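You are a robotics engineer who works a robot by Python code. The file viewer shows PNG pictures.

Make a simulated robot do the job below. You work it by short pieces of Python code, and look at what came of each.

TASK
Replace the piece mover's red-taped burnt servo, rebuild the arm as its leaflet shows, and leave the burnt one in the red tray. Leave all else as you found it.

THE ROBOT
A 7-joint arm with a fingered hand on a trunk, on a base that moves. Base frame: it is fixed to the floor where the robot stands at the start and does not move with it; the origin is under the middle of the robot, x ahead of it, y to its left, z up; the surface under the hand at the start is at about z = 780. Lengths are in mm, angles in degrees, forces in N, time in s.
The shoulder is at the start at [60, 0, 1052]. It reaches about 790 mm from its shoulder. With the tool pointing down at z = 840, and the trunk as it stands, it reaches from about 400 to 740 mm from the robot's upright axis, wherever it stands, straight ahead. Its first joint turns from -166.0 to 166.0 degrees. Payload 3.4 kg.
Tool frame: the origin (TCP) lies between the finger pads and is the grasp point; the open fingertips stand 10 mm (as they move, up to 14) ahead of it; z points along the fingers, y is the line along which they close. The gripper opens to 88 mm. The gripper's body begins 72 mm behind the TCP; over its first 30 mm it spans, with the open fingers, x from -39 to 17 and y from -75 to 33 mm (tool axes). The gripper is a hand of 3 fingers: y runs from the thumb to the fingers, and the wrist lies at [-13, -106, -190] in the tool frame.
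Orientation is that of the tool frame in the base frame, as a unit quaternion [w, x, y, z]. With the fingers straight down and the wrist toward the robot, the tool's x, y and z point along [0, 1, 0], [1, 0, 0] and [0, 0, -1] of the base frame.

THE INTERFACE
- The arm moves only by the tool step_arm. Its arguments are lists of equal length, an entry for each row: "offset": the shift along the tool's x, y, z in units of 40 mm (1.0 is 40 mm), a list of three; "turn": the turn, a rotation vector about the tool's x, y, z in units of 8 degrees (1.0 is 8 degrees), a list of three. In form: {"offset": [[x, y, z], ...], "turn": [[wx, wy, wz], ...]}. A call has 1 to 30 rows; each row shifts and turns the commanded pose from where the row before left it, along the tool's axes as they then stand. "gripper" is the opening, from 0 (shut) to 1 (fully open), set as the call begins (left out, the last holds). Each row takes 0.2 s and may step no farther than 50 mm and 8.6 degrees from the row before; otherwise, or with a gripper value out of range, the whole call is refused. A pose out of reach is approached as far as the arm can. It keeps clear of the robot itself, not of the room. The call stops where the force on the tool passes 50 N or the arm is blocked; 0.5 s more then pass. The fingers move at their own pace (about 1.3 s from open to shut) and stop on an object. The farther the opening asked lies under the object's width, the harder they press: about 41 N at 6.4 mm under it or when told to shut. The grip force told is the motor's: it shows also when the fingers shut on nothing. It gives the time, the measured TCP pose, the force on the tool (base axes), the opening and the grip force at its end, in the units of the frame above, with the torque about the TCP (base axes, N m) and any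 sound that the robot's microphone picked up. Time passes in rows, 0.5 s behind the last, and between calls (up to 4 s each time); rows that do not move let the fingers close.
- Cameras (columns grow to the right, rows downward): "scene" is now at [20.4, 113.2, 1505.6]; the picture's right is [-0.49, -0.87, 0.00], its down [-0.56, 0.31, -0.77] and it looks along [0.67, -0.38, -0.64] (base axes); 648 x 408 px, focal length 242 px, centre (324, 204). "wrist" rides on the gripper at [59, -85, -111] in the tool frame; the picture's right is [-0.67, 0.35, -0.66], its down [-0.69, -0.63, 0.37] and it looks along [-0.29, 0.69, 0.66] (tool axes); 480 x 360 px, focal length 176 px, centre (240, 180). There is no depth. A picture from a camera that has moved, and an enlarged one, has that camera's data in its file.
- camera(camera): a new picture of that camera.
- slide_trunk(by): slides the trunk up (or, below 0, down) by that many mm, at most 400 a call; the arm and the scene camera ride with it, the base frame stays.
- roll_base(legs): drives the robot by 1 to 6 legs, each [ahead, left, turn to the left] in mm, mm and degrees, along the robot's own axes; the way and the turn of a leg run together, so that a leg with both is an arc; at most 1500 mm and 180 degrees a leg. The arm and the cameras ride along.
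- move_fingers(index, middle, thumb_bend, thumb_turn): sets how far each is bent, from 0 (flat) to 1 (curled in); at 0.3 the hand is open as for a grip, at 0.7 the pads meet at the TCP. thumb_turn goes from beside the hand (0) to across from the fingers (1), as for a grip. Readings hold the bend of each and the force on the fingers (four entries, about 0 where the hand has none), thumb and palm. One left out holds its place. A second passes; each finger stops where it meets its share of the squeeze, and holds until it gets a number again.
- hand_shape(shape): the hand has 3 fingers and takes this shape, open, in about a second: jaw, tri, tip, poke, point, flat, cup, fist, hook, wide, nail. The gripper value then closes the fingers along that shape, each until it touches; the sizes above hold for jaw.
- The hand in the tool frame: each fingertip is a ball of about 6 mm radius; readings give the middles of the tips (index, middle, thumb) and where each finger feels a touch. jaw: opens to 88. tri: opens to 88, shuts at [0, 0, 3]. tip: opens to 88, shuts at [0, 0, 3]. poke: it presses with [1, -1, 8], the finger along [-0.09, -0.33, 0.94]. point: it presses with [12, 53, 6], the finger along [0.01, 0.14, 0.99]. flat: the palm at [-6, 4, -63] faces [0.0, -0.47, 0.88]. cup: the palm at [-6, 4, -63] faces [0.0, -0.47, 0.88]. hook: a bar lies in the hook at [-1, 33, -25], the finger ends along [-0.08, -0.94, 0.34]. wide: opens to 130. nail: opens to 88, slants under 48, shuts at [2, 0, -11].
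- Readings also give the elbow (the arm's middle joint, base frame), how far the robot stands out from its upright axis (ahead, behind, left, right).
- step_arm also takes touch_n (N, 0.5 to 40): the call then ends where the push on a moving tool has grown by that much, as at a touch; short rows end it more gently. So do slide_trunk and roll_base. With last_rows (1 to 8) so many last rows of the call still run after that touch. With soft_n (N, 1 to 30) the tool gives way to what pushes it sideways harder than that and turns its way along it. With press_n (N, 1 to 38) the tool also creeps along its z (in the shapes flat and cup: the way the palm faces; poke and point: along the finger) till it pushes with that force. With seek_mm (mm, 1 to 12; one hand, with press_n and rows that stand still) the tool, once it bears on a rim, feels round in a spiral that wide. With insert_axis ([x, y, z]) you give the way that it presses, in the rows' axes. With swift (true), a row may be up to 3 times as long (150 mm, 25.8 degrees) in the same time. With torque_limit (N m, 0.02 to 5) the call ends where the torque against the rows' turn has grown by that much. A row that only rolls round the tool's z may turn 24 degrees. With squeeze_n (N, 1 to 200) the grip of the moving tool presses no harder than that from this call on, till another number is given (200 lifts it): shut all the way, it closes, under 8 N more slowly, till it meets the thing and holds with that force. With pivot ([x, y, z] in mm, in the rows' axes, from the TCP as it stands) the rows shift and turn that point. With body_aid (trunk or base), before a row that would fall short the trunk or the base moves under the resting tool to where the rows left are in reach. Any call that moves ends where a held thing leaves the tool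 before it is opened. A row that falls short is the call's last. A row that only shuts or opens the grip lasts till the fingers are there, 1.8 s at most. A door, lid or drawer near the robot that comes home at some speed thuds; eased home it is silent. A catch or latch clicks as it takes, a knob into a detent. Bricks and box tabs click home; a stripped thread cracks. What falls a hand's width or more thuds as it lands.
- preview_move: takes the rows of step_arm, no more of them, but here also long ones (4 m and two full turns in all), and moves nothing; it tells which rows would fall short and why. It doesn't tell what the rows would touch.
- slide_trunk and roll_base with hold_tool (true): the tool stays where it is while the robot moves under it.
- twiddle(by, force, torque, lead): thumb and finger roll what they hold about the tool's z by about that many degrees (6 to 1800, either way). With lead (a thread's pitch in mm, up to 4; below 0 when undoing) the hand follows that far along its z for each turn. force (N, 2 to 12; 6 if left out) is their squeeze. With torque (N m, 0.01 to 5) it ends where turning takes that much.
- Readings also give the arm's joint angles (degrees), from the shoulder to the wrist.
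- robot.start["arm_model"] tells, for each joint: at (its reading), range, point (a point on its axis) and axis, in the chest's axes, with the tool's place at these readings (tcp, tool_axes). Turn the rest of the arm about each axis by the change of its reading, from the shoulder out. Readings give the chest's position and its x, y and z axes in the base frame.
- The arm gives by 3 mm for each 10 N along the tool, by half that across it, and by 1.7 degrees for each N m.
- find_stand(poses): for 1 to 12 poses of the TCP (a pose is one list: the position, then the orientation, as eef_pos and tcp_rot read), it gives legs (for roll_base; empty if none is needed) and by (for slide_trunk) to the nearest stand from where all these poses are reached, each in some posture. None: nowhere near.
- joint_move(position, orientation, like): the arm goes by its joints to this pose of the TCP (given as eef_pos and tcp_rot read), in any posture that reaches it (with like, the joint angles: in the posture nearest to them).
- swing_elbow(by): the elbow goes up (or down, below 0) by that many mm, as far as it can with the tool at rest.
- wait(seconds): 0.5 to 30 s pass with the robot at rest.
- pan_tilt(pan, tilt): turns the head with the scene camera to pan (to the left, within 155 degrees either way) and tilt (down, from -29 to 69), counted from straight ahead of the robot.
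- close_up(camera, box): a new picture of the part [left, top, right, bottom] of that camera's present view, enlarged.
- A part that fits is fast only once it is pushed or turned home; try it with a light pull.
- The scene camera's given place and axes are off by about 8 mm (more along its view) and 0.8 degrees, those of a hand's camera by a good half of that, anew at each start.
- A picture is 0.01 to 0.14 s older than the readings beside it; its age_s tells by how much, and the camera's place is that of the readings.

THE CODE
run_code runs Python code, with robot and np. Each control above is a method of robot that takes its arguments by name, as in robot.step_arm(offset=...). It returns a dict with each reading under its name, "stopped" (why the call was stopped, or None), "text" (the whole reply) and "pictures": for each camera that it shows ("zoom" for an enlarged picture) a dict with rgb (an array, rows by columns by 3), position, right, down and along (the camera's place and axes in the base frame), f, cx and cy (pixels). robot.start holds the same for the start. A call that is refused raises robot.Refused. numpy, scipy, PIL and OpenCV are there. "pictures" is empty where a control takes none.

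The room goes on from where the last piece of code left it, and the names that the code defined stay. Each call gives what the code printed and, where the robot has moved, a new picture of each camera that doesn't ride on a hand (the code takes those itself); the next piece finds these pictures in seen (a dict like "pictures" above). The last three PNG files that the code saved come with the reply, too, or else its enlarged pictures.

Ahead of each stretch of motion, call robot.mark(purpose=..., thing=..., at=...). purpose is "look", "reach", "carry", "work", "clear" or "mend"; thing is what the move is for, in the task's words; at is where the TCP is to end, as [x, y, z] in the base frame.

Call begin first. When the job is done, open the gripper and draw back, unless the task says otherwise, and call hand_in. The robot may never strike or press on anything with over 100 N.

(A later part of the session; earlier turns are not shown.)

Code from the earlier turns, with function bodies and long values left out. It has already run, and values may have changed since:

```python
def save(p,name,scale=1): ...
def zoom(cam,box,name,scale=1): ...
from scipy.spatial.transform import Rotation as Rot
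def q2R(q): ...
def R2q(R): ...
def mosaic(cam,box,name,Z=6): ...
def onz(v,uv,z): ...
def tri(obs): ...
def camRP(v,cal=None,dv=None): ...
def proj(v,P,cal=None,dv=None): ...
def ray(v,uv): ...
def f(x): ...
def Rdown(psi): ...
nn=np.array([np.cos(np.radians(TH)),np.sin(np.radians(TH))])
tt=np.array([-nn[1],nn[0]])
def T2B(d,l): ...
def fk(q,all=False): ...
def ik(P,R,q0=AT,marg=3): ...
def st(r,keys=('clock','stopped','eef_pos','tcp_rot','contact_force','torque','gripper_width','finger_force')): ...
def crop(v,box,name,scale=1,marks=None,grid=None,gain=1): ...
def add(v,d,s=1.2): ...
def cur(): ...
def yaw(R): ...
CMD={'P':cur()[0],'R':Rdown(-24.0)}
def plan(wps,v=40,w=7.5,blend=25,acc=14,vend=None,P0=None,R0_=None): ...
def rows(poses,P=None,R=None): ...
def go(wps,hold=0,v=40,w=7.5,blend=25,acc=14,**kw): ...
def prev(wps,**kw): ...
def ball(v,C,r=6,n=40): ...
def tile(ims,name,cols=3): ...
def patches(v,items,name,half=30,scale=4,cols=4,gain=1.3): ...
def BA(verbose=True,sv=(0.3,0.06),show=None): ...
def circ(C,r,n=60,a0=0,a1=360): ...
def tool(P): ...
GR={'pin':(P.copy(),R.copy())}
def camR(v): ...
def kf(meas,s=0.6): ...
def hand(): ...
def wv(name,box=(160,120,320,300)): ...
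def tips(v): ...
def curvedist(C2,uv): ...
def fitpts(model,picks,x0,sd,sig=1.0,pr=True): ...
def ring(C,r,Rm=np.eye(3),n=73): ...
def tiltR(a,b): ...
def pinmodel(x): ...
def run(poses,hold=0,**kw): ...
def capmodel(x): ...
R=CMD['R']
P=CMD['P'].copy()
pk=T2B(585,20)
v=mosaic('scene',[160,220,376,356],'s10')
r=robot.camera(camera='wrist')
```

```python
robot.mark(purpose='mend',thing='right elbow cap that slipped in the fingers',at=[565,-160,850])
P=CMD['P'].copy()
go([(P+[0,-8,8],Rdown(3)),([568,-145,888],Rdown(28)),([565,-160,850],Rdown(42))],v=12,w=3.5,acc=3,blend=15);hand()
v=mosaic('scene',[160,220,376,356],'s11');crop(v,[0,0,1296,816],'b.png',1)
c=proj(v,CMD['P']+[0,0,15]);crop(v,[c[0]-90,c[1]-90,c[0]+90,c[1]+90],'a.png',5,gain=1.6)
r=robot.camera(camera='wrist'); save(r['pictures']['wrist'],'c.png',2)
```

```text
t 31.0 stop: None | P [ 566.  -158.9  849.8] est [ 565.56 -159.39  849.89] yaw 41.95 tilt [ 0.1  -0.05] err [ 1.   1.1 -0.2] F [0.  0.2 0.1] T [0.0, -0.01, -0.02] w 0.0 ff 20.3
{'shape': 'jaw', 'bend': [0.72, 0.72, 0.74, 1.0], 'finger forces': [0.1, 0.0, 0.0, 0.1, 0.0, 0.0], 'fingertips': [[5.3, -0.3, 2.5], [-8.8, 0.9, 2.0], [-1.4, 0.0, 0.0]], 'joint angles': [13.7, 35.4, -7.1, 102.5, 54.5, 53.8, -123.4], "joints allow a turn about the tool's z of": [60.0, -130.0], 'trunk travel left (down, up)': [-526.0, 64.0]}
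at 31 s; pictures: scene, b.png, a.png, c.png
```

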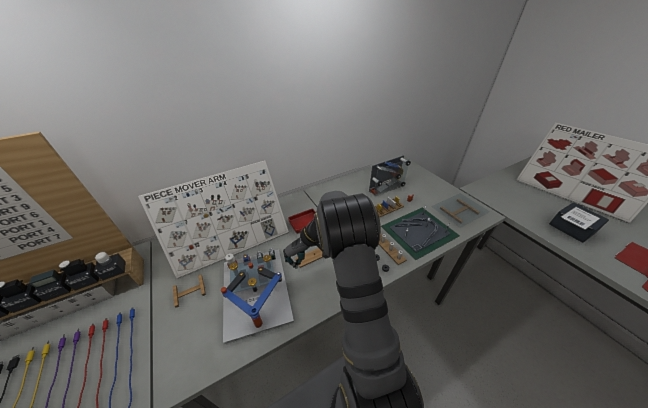

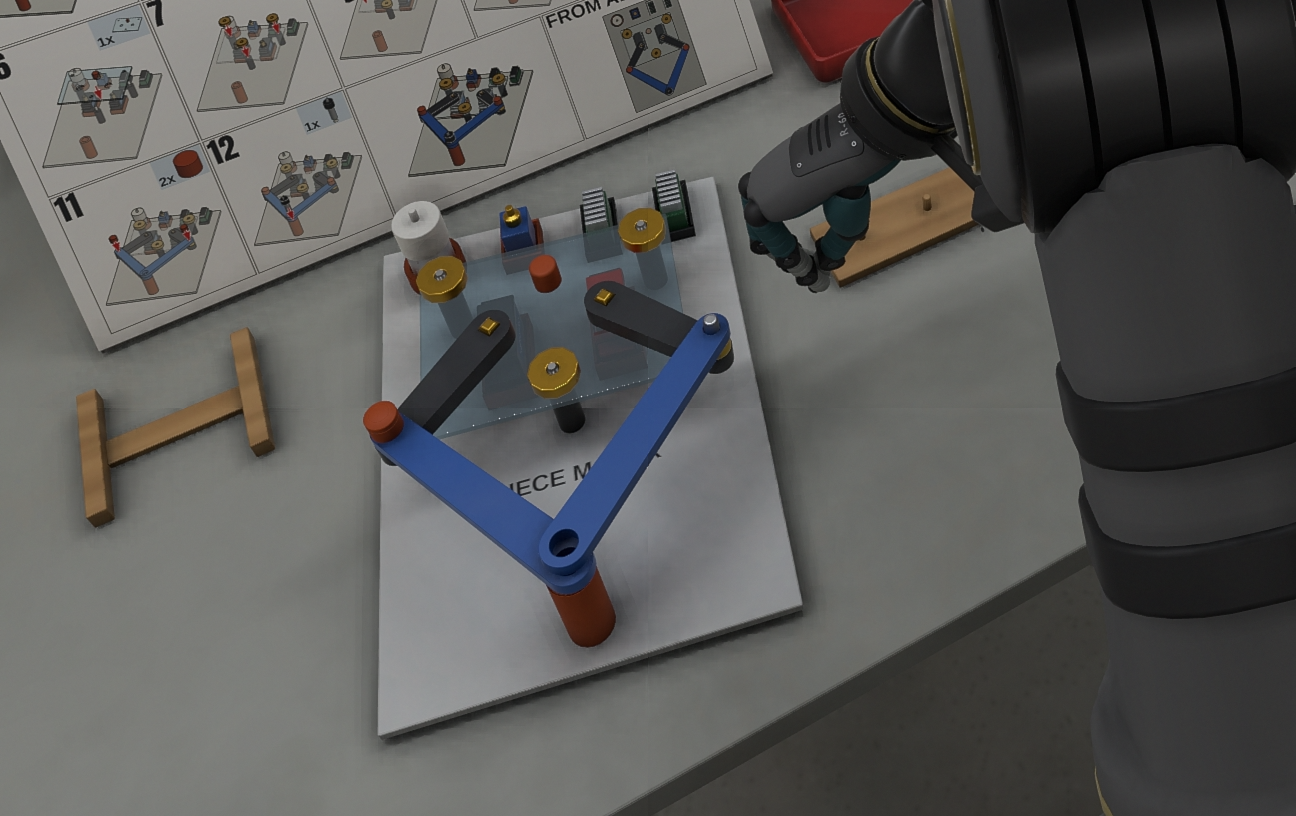

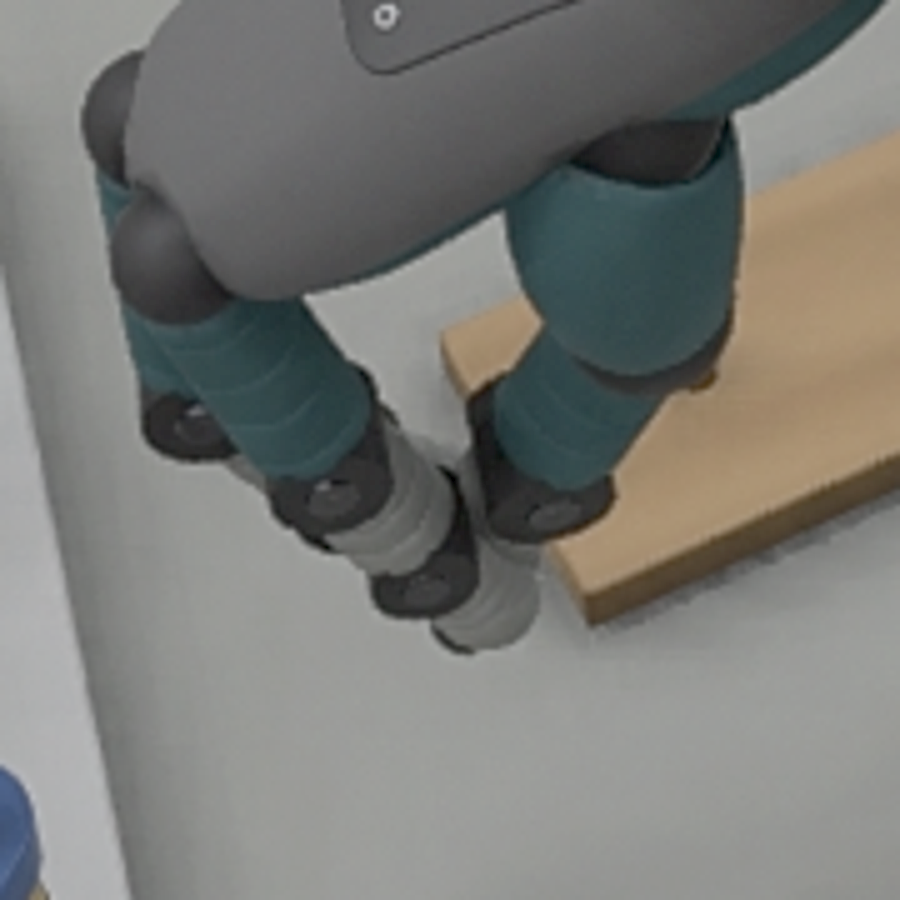

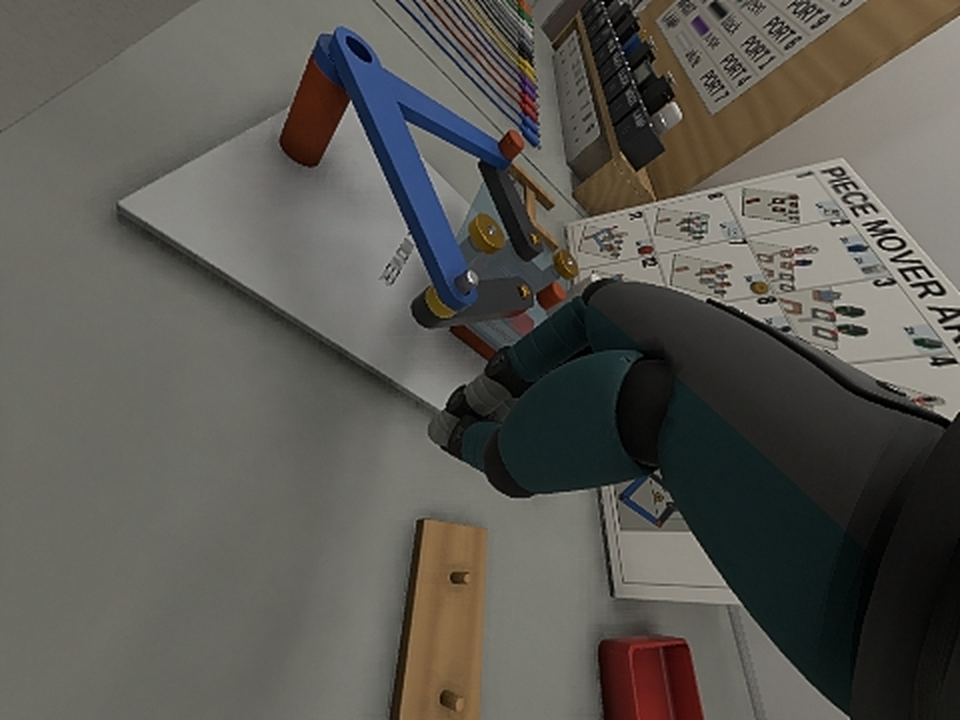

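```python
v=mosaic('scene',[216,136,540,408],'s11b');crop(v,[0,0,1944,1632],'a.png',0.9,gain=1.3)
v=wv('w11',(0,0,480,360));crop(v,[0,0,2880,2160],'b.png',0.55,gain=1.4)
```

```text
at 31 s; pictures: a.png, b.png
```

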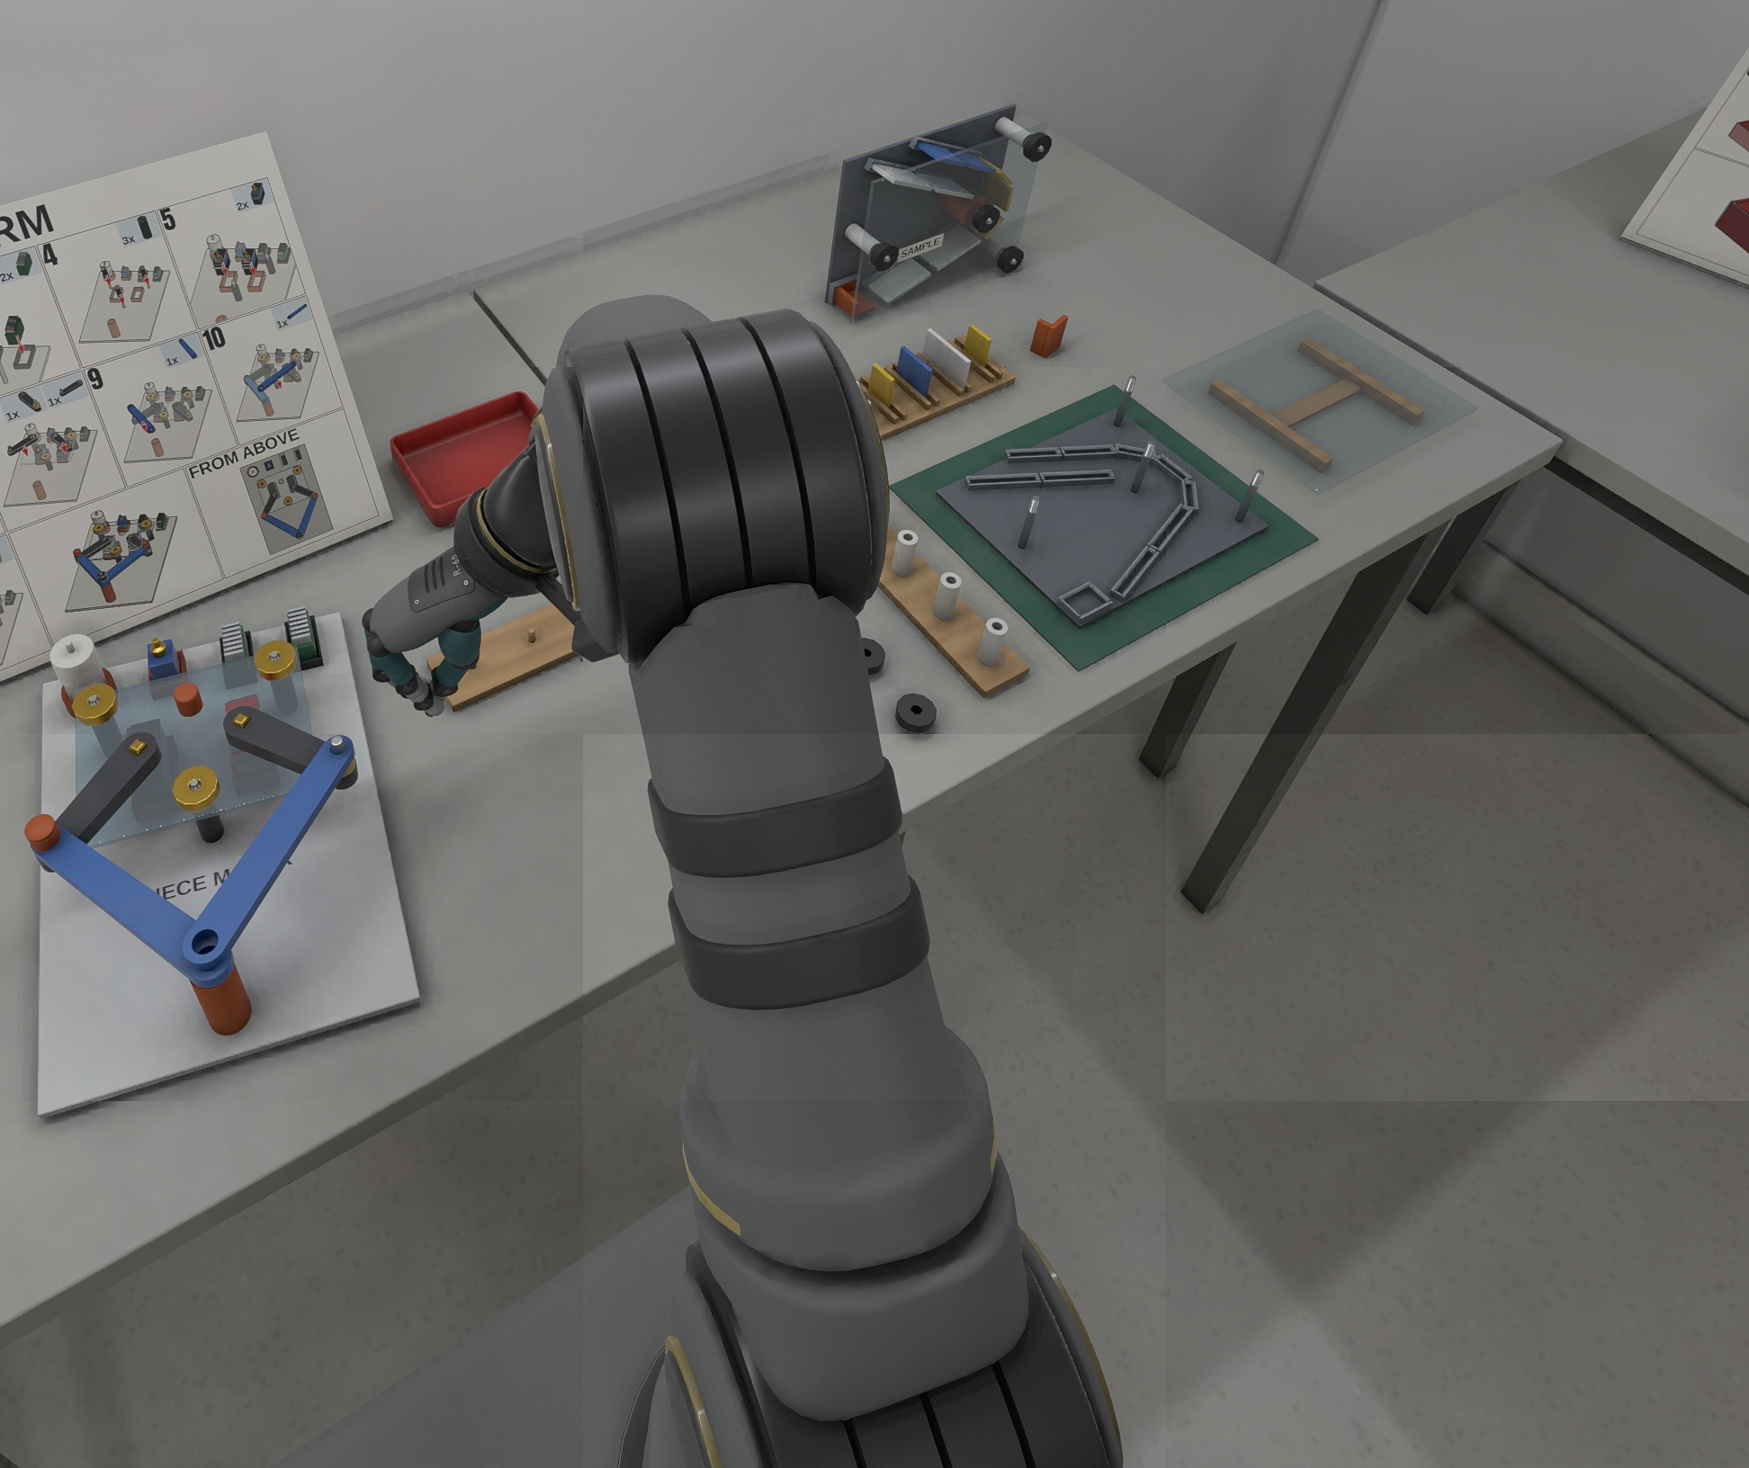

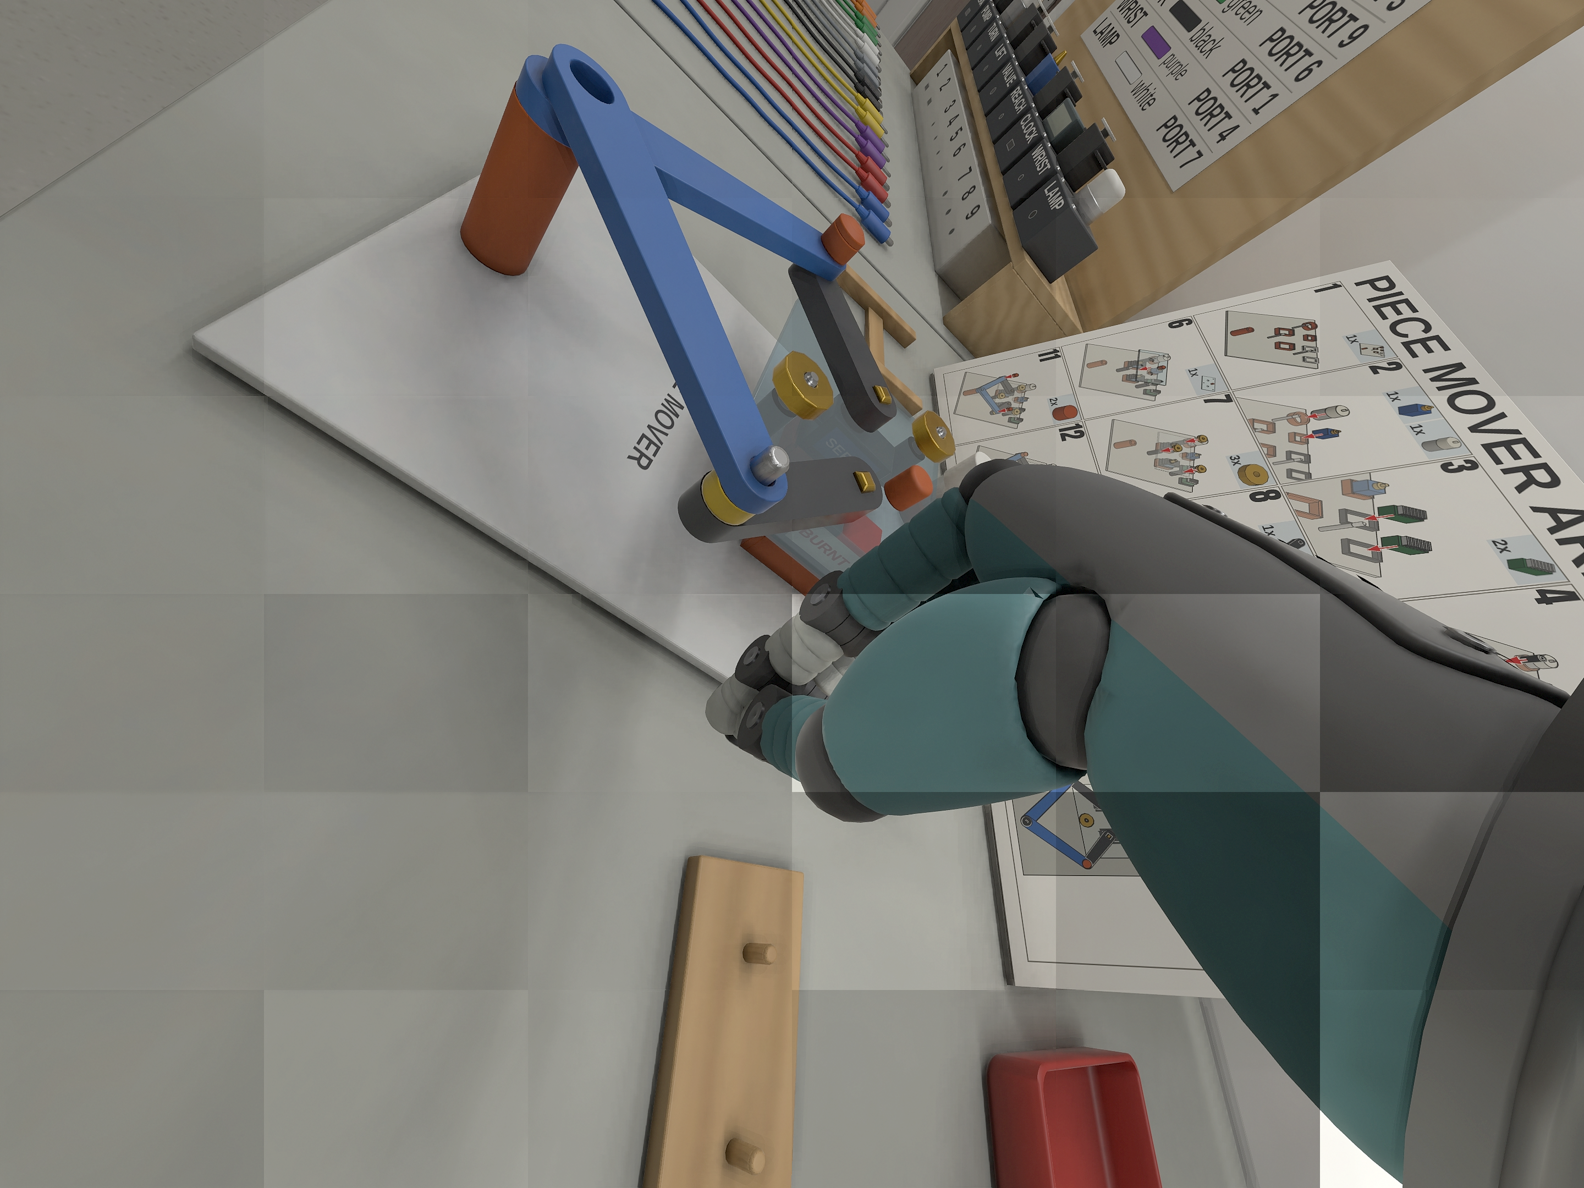

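```python
crop('s11b',[580,660,740,800],'a.png',6,gain=1.3)
print(onz('s11b',(578/0.9,655/0.9),786))
for uv in [(600,1187),(300,1187),(0,1187),(0,600),(1150,1187)]: print(uv,onz('w11',np.array(uv)/0.55,781))
for uv in [(630,680),(650,790),(680,950),(870,620),(900,830)]: print(uv,onz('s11b',np.array(uv)/0.9,781))
```

```text
[ 542.08 -273.91  786.  ]
(600, 1187) [ 541.35 -254.3   781.  ]
(300, 1187) [ 487.98 -221.41  781.  ]
(0, 1187) [ 453.57 -200.21  781.  ]
(0, 600) [ 448.91 -103.97  781.  ]
(1150, 1187) [ 793.4  -409.61  781.  ]
(630, 680) [ 503.8  -280.74  781.  ]
(650, 790) [ 446.49 -220.15  781.  ]
(680, 950) [ 376.05 -146.44  781.  ]
(870, 620) [ 396.68 -420.01  781.  ]
(900, 830) [ 308.72 -286.19  781.  ]
at 31 s; pictures: a.png
```

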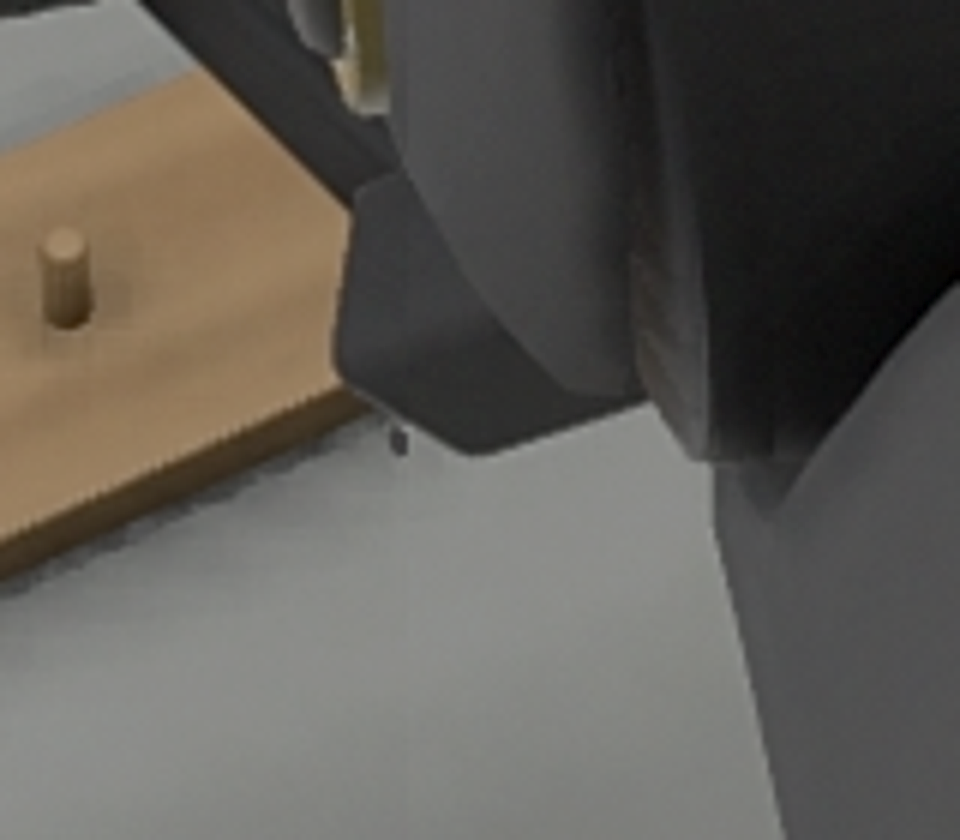

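```python
robot.mark(purpose='look',thing='lost right elbow cap',at=[535,-195,920])
go([([535,-195,920],Rdown(-35))],gripper=0.45);hand()
v=wv('w12',(0,0,480,360));crop(v,[0,0,2880,2160],'b.png',0.6,gain=1.4)
```

```text
t 34.1 stop: None | P [ 534.1 -195.2  920.4] est [ 534.37 -195.14  920.28] yaw -34.82 tilt [ 0.21 -0.15] err [-0.9 -0.2  0.4] F [-0.4  0.4 -0.7] T [0.0, -0.01, 0.0] w 38.3 ff 0.1
{'shape': 'jaw', 'bend': [0.52, 0.52, 0.52, 1.0], 'finger forces': [0.0, 0.0, 0.0, 0.0, 0.0, 0.1], 'fingertips': [[4.6, 25.9, 4.4], [-9.4, 25.9, 3.3], [0.1, -26.4, 2.6]], 'joint angles': [-13.3, 8.2, -28.0, 128.0, 36.1, 9.1, -36.3], "joints allow a turn about the tool's z of": [0.0, 0.0], 'trunk travel left (down, up)': [-526.0, 64.0]}
at 34 s; pictures: scene, b.png
```

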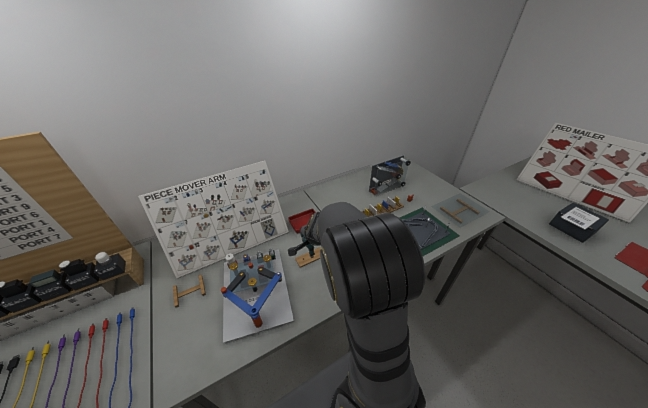

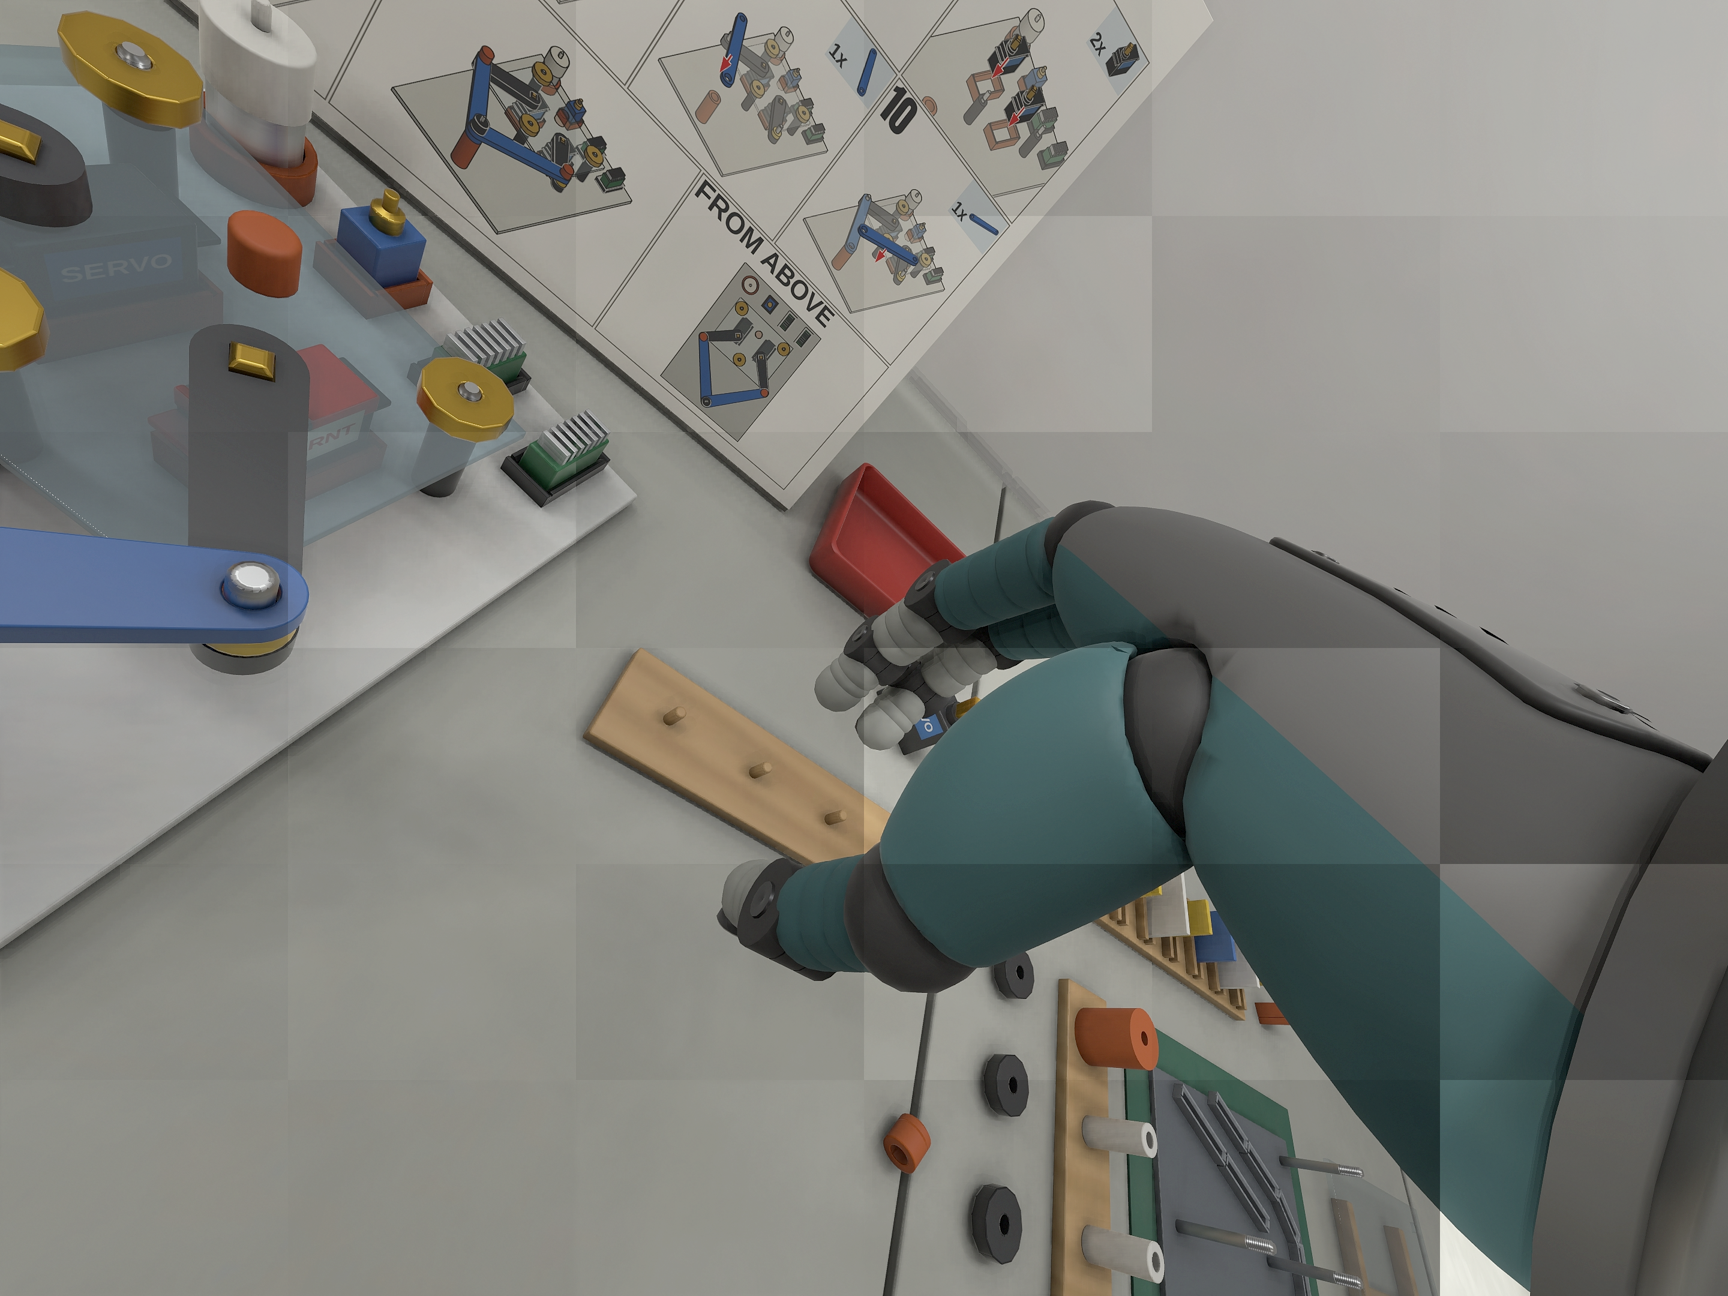

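```python
crop('w12',[1430,1820,1590,1990],'a.png',6,gain=1.4,grid=10)
g={k:np.array(x)/0.6 for k,x in dict(studL=(137,52),studR=(472,389),shaftR=(254,357),blue=(391,194),peg1=(680,712),peg2=(767,767),peg3=(841,815),bBR=(637,495),leafBR=(789,508),disc=(1020,972),elbowR=(253,576)).items()}
patches('w12',g,'b.png',half=30,scale=4)
print(onz('w12',(1512,1905),788),onz('w12',(885/.6,1295/.6),780.5),onz('w12',(931/.6,1000/.6),780.5))
```

```text
[ 423.68 -333.37  788.  ] [ 378.61 -320.89  780.5 ] [ 471.8  -366.05  780.5 ]
at 34 s; pictures: a.png, b.png
```

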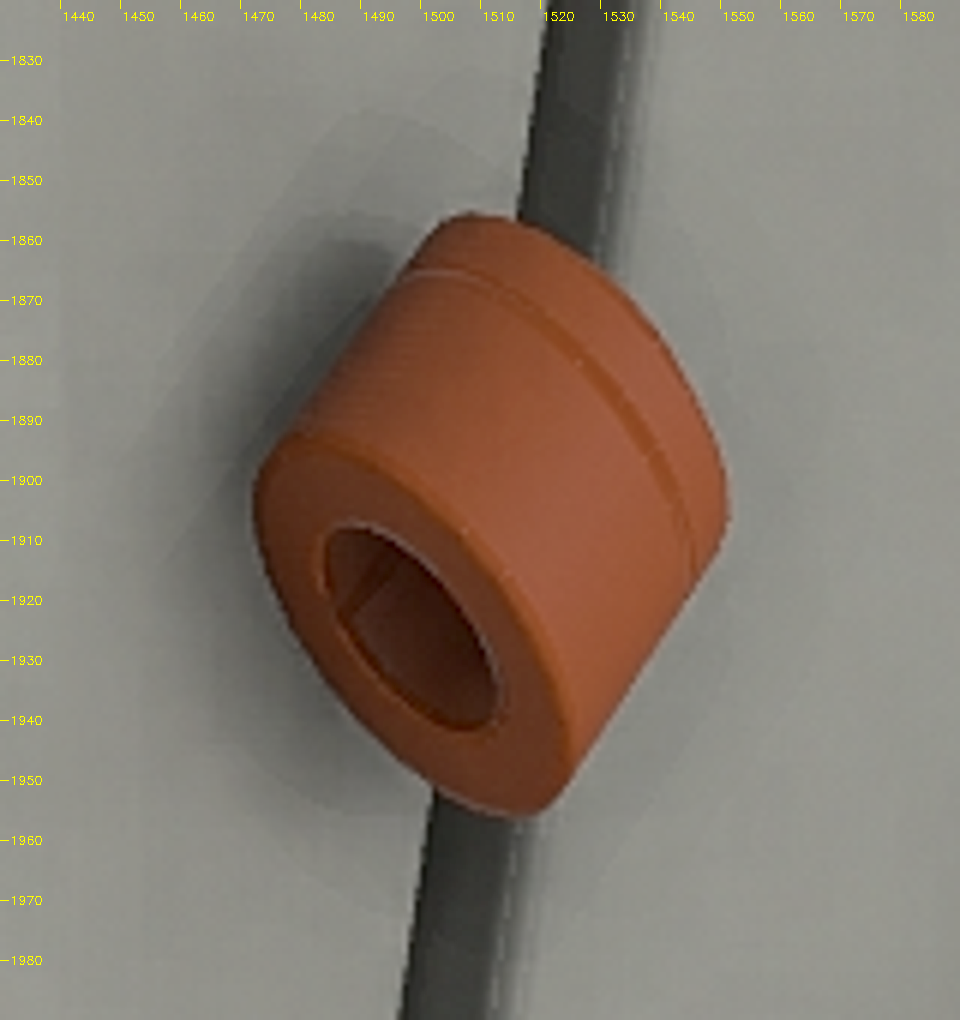

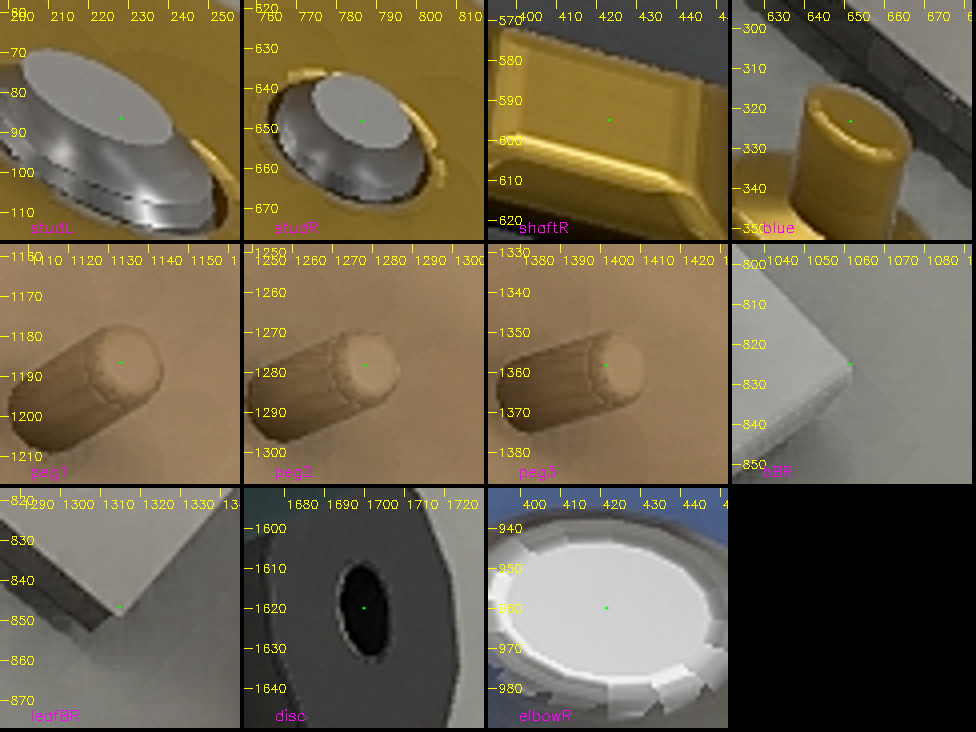

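```python
add('w12',dict(studL=(222.5,81),studR=(787,645.5),shaftR=(421,592),blue=(653,323),peg1=(1136,1185.5),peg2=(1280,1277.5),peg3=(1404.5,1358),bBR=(1062.5,825.5),leafBR=(1315,849),disc=(1700,1620.5),elbowR=(421,961)),1.0)
add('s11',dict(elbowR=(709,319),studL=(440,272.5),studR=(640.5,223),bFR=(802.5,604),bFL=(378,735),leafBR=(773,73)),1)
add('w11',{k:np.array(x)/0.55 for k,x in dict(elbowR=(778,459),studF=(814,378),studL=(943,431),shaftR=(867,481),shaftL=(885,393),bFR=(194,334),peg1=(768,954),peg2=(755,1159),leafBL=(934,368),leafBR=(1013,985),leafTL=(1391,261)).items()},2.5)
BA(sv=(0.35,0.05),show=['pin','bFL','bFR','bBL','bBR','capL','studL','studR','studF','shaftL','shaftR','knob','socket','spare','peg1','elbowR','disc','leafBL','leafBR'])
def lying(x):
    a=np.array([np.cos(np.radians(x[3]))*np.cos(np.radians(x[4])),np.sin(np.radians(x[3]))*np.cos(np.radians(x[4])),np.sin(np.radians(x[4]))]);e1=np.cross(a,[0,0,1.]);e1/=np.linalg.norm(e1);Rm=np.stack([e1,np.cross(a,e1),a],1)
    return dict(b=ring(x[:3]-6*a,7.85,Rm),t=ring(x[:3]+5.8*a,7.85,Rm),h=ring(x[:3]-6*a,x[5],Rm),a=a)
xl=fitpts(lying,[('w12','b',[(1472,1903),(1480,1926),(1500,1950),(1516,1956),(1508,1908),(1490,1895),(1524,1935)]),('w12','t',[(1508,1855.5),(1530,1864),(1546,1886),(1551.5,1905)]),('w12','h',[(1489,1907),(1484,1916),(1496,1935),(1508,1941.5),(1513,1933),(1503,1916)])],[423.7,-333.4,788,-24,0,4],[3,3,0.7,20,5,1])
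print(np.array([xl[:2]@nn,xl[:2]@tt]))
```

```text
rms 0.54 scene [ 2.57 -2.92 -1.71 -0.49 -0.3   0.91] [1.37 1.48 1.11 0.09 0.1  0.09] 
 wrist [ 3.17 -0.16 15.05 -0.04  0.35 -0.37] [0.57 0.44 0.73 0.08 0.07 0.07] old [ 0.26  0.44 -0.04]
s0 [ 0.41  0.44 -0.    0.01 -0.01 -0.06]; s1 [ 0.05 -0.05  0.01 -0.    0.01  0.01]; s11 [-0.03  0.02 -0.04  0.01  0.01  0.  ]; s2 [-0.07  0.02  0.03 -0.    0.   -0.  ]; s5 [-0.01 -0.03  0.    0.   -0.    0.01]; s6 [-0.    0.01 -0.    0.   -0.   -0.01]; s6b [-0.01  0.04  0.01 -0.01  0.    0.01]; w0 [ 0.24  0.25  0.19 -0.02 -0.05 -0.01]; w1 [-0.45 -0.16  0.26  0.    0.01 -0.02]; w11 [ 0.02 -0.05  0.18 -0.04 -0.01 -0.  ]; w12 [ 0.49 -0.4  -0.02 -0.03 -0.01 -0.01]; w2 [ 0.2   0.24 -0.12  0.04  0.02  0.  ]; w3 [ 0.11 -0.04 -0.1  -0.01  0.01 -0.  ]; w4 [-0.15 -0.02 -0.01  0.01  0.   -0.03]; w5 [ 0.12  0.01  0.18 -0.01 -0.02 -0.01]; w6 [-0.04  0.3   0.01  0.02  0.    0.01]; w8 [-0.3   0.14 -0.55  0.01  0.03  0.03]; 
bBL [817.78 -44.42 787.  ] [3.2 1.2 3.7] {'s1': 0.4, 's0': 0.5, 's5': 0.2, 's6b': 0.2} 
bBR [ 698.27 -204.14  788.03] [0.9 0.7 1.2] {'w1': 2.1, 's0': 0.2, 'w2': 0.3, 's6b': 0.9, 'w12': 0.1} 
bFL [593.89 121.75 786.93] [0.7 0.5 1.2] {'s1': 0.0, 's0': 0.4, 'w0': 0.3, 'w2': 1.1, 's2': 0.2, 'w3': 0.4, 'w4': 1.1, 's6b': 0.2, 's11': 0.1} 
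bFR [474.84 -38.1  787.87] [0.4 0.3 1. ] {'s1': 0.3, 's0': 0.5, 'w0': 1.6, 'w2': 0.6, 's2': 0.5, 's6b': 0.7, 's11': 0.7, 'w11': 1.4} 
capL [676.3   35.76 861.26] [0.9 0.5 1.2] {'w1': 0.2, 's1': 0.3, 's0': 0.2, 's6b': 0.3} 
disc [ 477.78 -428.48  790.66] [0.6 0.9 1.3] {'w6': 0.4, 's0': 1.2, 'w0': 0.5, 'w12': 0.9} 
elbowR [581.37 -97.13 863.52] [0.5 0.4 1.1] {'w12': 0.5, 's11': 1.5, 'w11': 2.6} 
knob [690.18 -74.96 845.95] [1.5 0.7 1.7] {'w1': 3.4, 's1': 0.5, 's0': 0.8, 's6b': 0.4, 'w8': 1.7} 
leafBL [895.85  89.51 785.85] [1.4 0.8 1.3] {'w1': 1.5, 's1': 0.7, 's0': 2.6, 'w0': 2.1, 's2': 0.8, 'w5': 1.0, 'w4': 0.7, 'w3': 1.5, 's6b': 0.3, 'w11': 2.7} 
leafBR [ 730.75 -294.1   784.36] [0.8 0.7 1.1] {'w2': 0.5, 's2': 1.2, 'w6': 0.6, 's6': 0.9, 's6b': 0.4, 'w12': 0.4, 's11': 0.2, 'w11': 1.1} 
peg1 [ 593.27 -224.18  796.56] [0.6 0.6 1.2] {'s6b': 0.3, 'w1': 2.6, 'w8': 0.6, 'w12': 0.8, 'w11': 1.2} 
pin [552.29  28.63 881.57] [0.5 0.3 1. ] {'w1': 0.4, 's1': 0.4, 's0': 0.6, 'w0': 1.6, 'w2': 0.6, 's2': 0.2, 'w3': 0.4} 
shaftL [686.29 -33.9  844.72] [0.7 0.5 1.1] {'w1': 2.4, 's1': 0.3, 's0': 1.0, 'w0': 1.6, 's6b': 0.2, 'w8': 2.1, 'w11': 0.7} 
shaftR [650.98 -82.22 843.9 ] [0.5 0.4 1. ] {'w1': 0.9, 's1': 0.1, 's0': 1.1, 'w3': 0.9, 'w4': 1.2, 'w5': 1.5, 's6b': 0.4, 'w8': 1.8, 'w12': 0.1, 'w11': 1.7} 
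socket [ 534.39 -350.09  807.92] [0.5 0.7 1.3] {'s0': 0.6, 'w0': 0.9, 'w6': 0.3} 
spare [ 607.64 -373.99  835.81] [0.9 1.1 1.5] {'s1': 0.2, 's0': 0.4, 'w0': 1.8, 's2': 0.6, 'w6': 0.3} 
studF [641.6  -37.84 841.69] [0.6 0.4 1.1] {'w1': 1.3, 's1': 0.1, 's0': 0.3, 's6b': 0.2, 'w8': 0.7, 'w11': 0.7} 
studL [736.23 -40.12 842.28] [0.7 0.5 1. ] {'w1': 0.2, 's1': 0.5, 's0': 0.4, 'w0': 0.9, 's2': 0.7, 's5': 0.5, 's6b': 0.1, 'w8': 0.8, 'w12': 0.4, 's11': 0.4, 'w11': 1.3} 
studR [ 670.99 -128.36  842.2 ] [0.6 0.5 1. ] {'w1': 0.5, 's1': 0.1, 's0': 0.3, 'w0': 0.8, 'w2': 0.6, 'w5': 0.4, 's6b': 0.4, 'w12': 0.2, 's11': 0.0} 
fit [ 424.32 -333.77  788.22  -63.2    -0.86    4.29] sd [0.26 0.64 0.67 0.97 1.03 0.14] 
 res [-0.4  0.5 -0.5 -0.3 -0.3  0.2 -0.1 -0.2 -1.2  0.1 -0.1 -0.1 -0.3  0.2 -0.1 -0.1  0.7]
[ 523.16 -133.24]
at 34 s; pictures: none, as the robot has not moved
```

```python
def B2T(P): return np.array([np.array(P)[:2]@nn,np.array(P)[:2]@tt])
print('stand',[B2T(onz('w12',np.array(u)/0.6,788.5)) for u in[(584,735),(638,648)]],B2T(onz('w6',(695,1248),788.5)))
def Ry(R,a): return R@Rot.from_rotvec([0,np.radians(a),0]).as_matrix()
Rp=Ry(Rdown(-63.2-90),-12);print(Rp)
C=xl[:3]
Rq=Ry(Rdown(-105),58);print(Rq)
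pk=np.r_[T2B(565,5),789]
wps=[([470,-290,880],Rdown(-100)),(C-Rp[:,2]*45,Rp)]
prev(wps)
poses=plan(wps+[(C,Rp),(C+[0,0,50],Rp),(pk+[0,0,30],Rq),(pk,Rq)],v=60,w=12,acc=60);off,tr=rows(poses);print(len(off),robot.preview_move(offset=off,turn=tr)['text'])
robot.mark(purpose='mend',thing='right elbow cap lying on its side',at=list(C))
r=st(robot.hand_shape(shape='tip'));hand()
```

```text
stand [array([608.37,  62.23]), array([652.36,  61.38])] [ 608.61 -127.33]
[[ 0.44 -0.89 -0.09]
 [-0.87 -0.45  0.19]
 [-0.21  0.   -0.98]]
[[ 0.51 -0.26  0.82]
 [-0.14 -0.97 -0.22]
 [ 0.85  0.   -0.53]]
19 every row is in reach
fingertips at the last pose, as now bent (base frame): [[407.0, -357.0, 828.0], [401.0, -345.0, 831.0], [452.0, -329.0, 829.0]]
20 every row is in reach
fingertips at the last pose, as now bent (base frame): [[518.0, -251.0, 791.0], [510.0, -249.0, 780.0], [528.0, -199.0, 787.0]]
{'clock': 35.0, 'stopped': None, 'eef_pos': [534.0, -195.1, 920.3], 'tcp_rot': [0.001, 0.886, 0.463, 0.001], 'contact_force': [0.1, 0.9, -0.4], 'torque': [0.0, 0.01, 0.0], 'gripper_width': 81.2, 'finger_force': 0.0}
{'shape': 'tip', 'bend': [0.31, 0.9, 0.34, 0.97], 'finger forces': [0.0, 0.0, 0.1, 0.1, 0.0, 0.1], 'fingertips': [[-0.1, 48.1, 1.7], [-8.0, -3.0, -35.7], [0.0, -49.8, 0.8]], 'joint angles': [-13.3, 8.2, -28.0, 128.0, 36.1, 9.1, -36.3], 'trunk travel left (down, up)': [-526.0, 64.0]}
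at 35 s; pictures: scene
```

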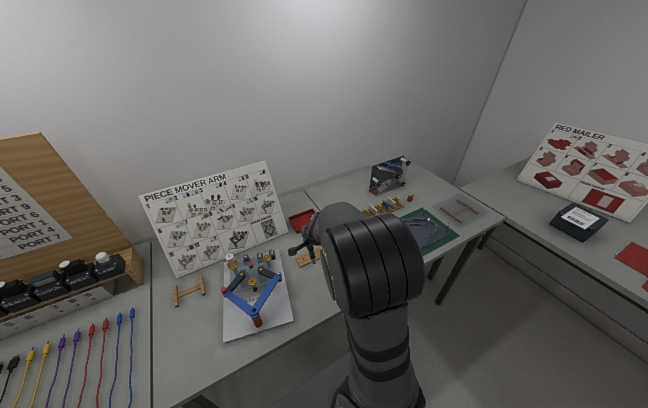

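```python
Rp=Ry(Rdown(-63.2-90),-15)
go([([470,-285,885],Rdown(-95)),(C-Rp[:,2]*32,Rp)],gripper=0.4,blend=40);hand()
v=wv('w13')
M=lying(xl)
crop(v,[100,300,700,900],'a.png',1.7,marks=[proj(v,M[k][::3]) for k in 'bt']+[ball(v,c) for c in tips(v)[[0,2]]],gain=1.4,grid=20)
```

```text
t 41.3 stop: None | P [ 427.2 -340.2  819.2] est [ 427.32 -340.33  819.19] yaw -153.53 tilt [-6.69 13.36] err [-0.85  0.97  0.07] F [ 0.   0.7 -0.4] T [-0.01, -0.02, -0.03] w 34.2 ff 0.1
{'shape': 'tip', 'bend': [0.53, 0.93, 0.53, 1.0], 'finger forces': [0.0, 0.0, 0.0, 0.1, 0.0, 0.1], 'fingertips': [[-0.2, 23.5, 3.6], [-8.9, -3.1, -39.9], [-0.1, -24.2, 2.2]], 'joint angles': [-12.6, 82.2, -71.0, 69.8, 35.7, 81.5, 78.9], "joints allow a turn about the tool's z of": [40.0, -210.0], 'trunk travel left (down, up)': [-526.0, 64.0]}
at 41 s; pictures: scene, a.png
```

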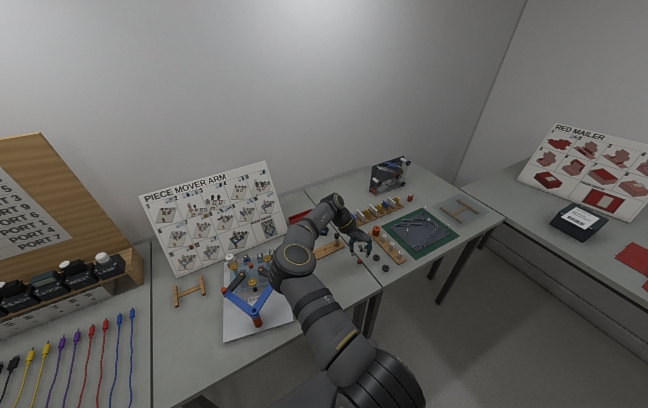

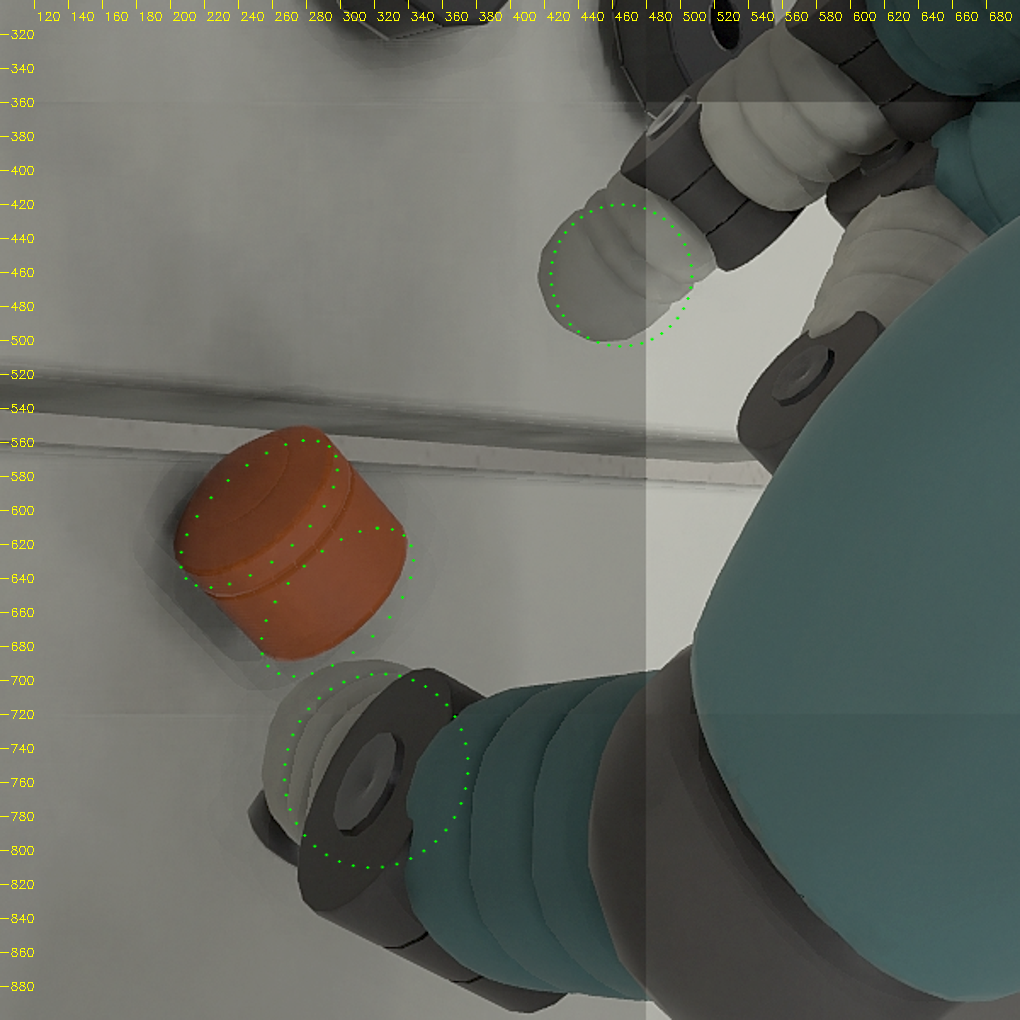

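```python
v=mosaic('scene',[305,215,413,283],'s13');crop(v,[0,0,648,408],'a.png',2.2,marks=[proj(v,M[k][::6]) for k in 'bt'],gain=1.3,grid=20)
v=wv('w13b',(0,0,320,240));crop(v,[0,0,1920,1440],'b.png',0.6,gain=1.3,grid=100)
```

```text
at 41 s; pictures: a.png, b.png
```

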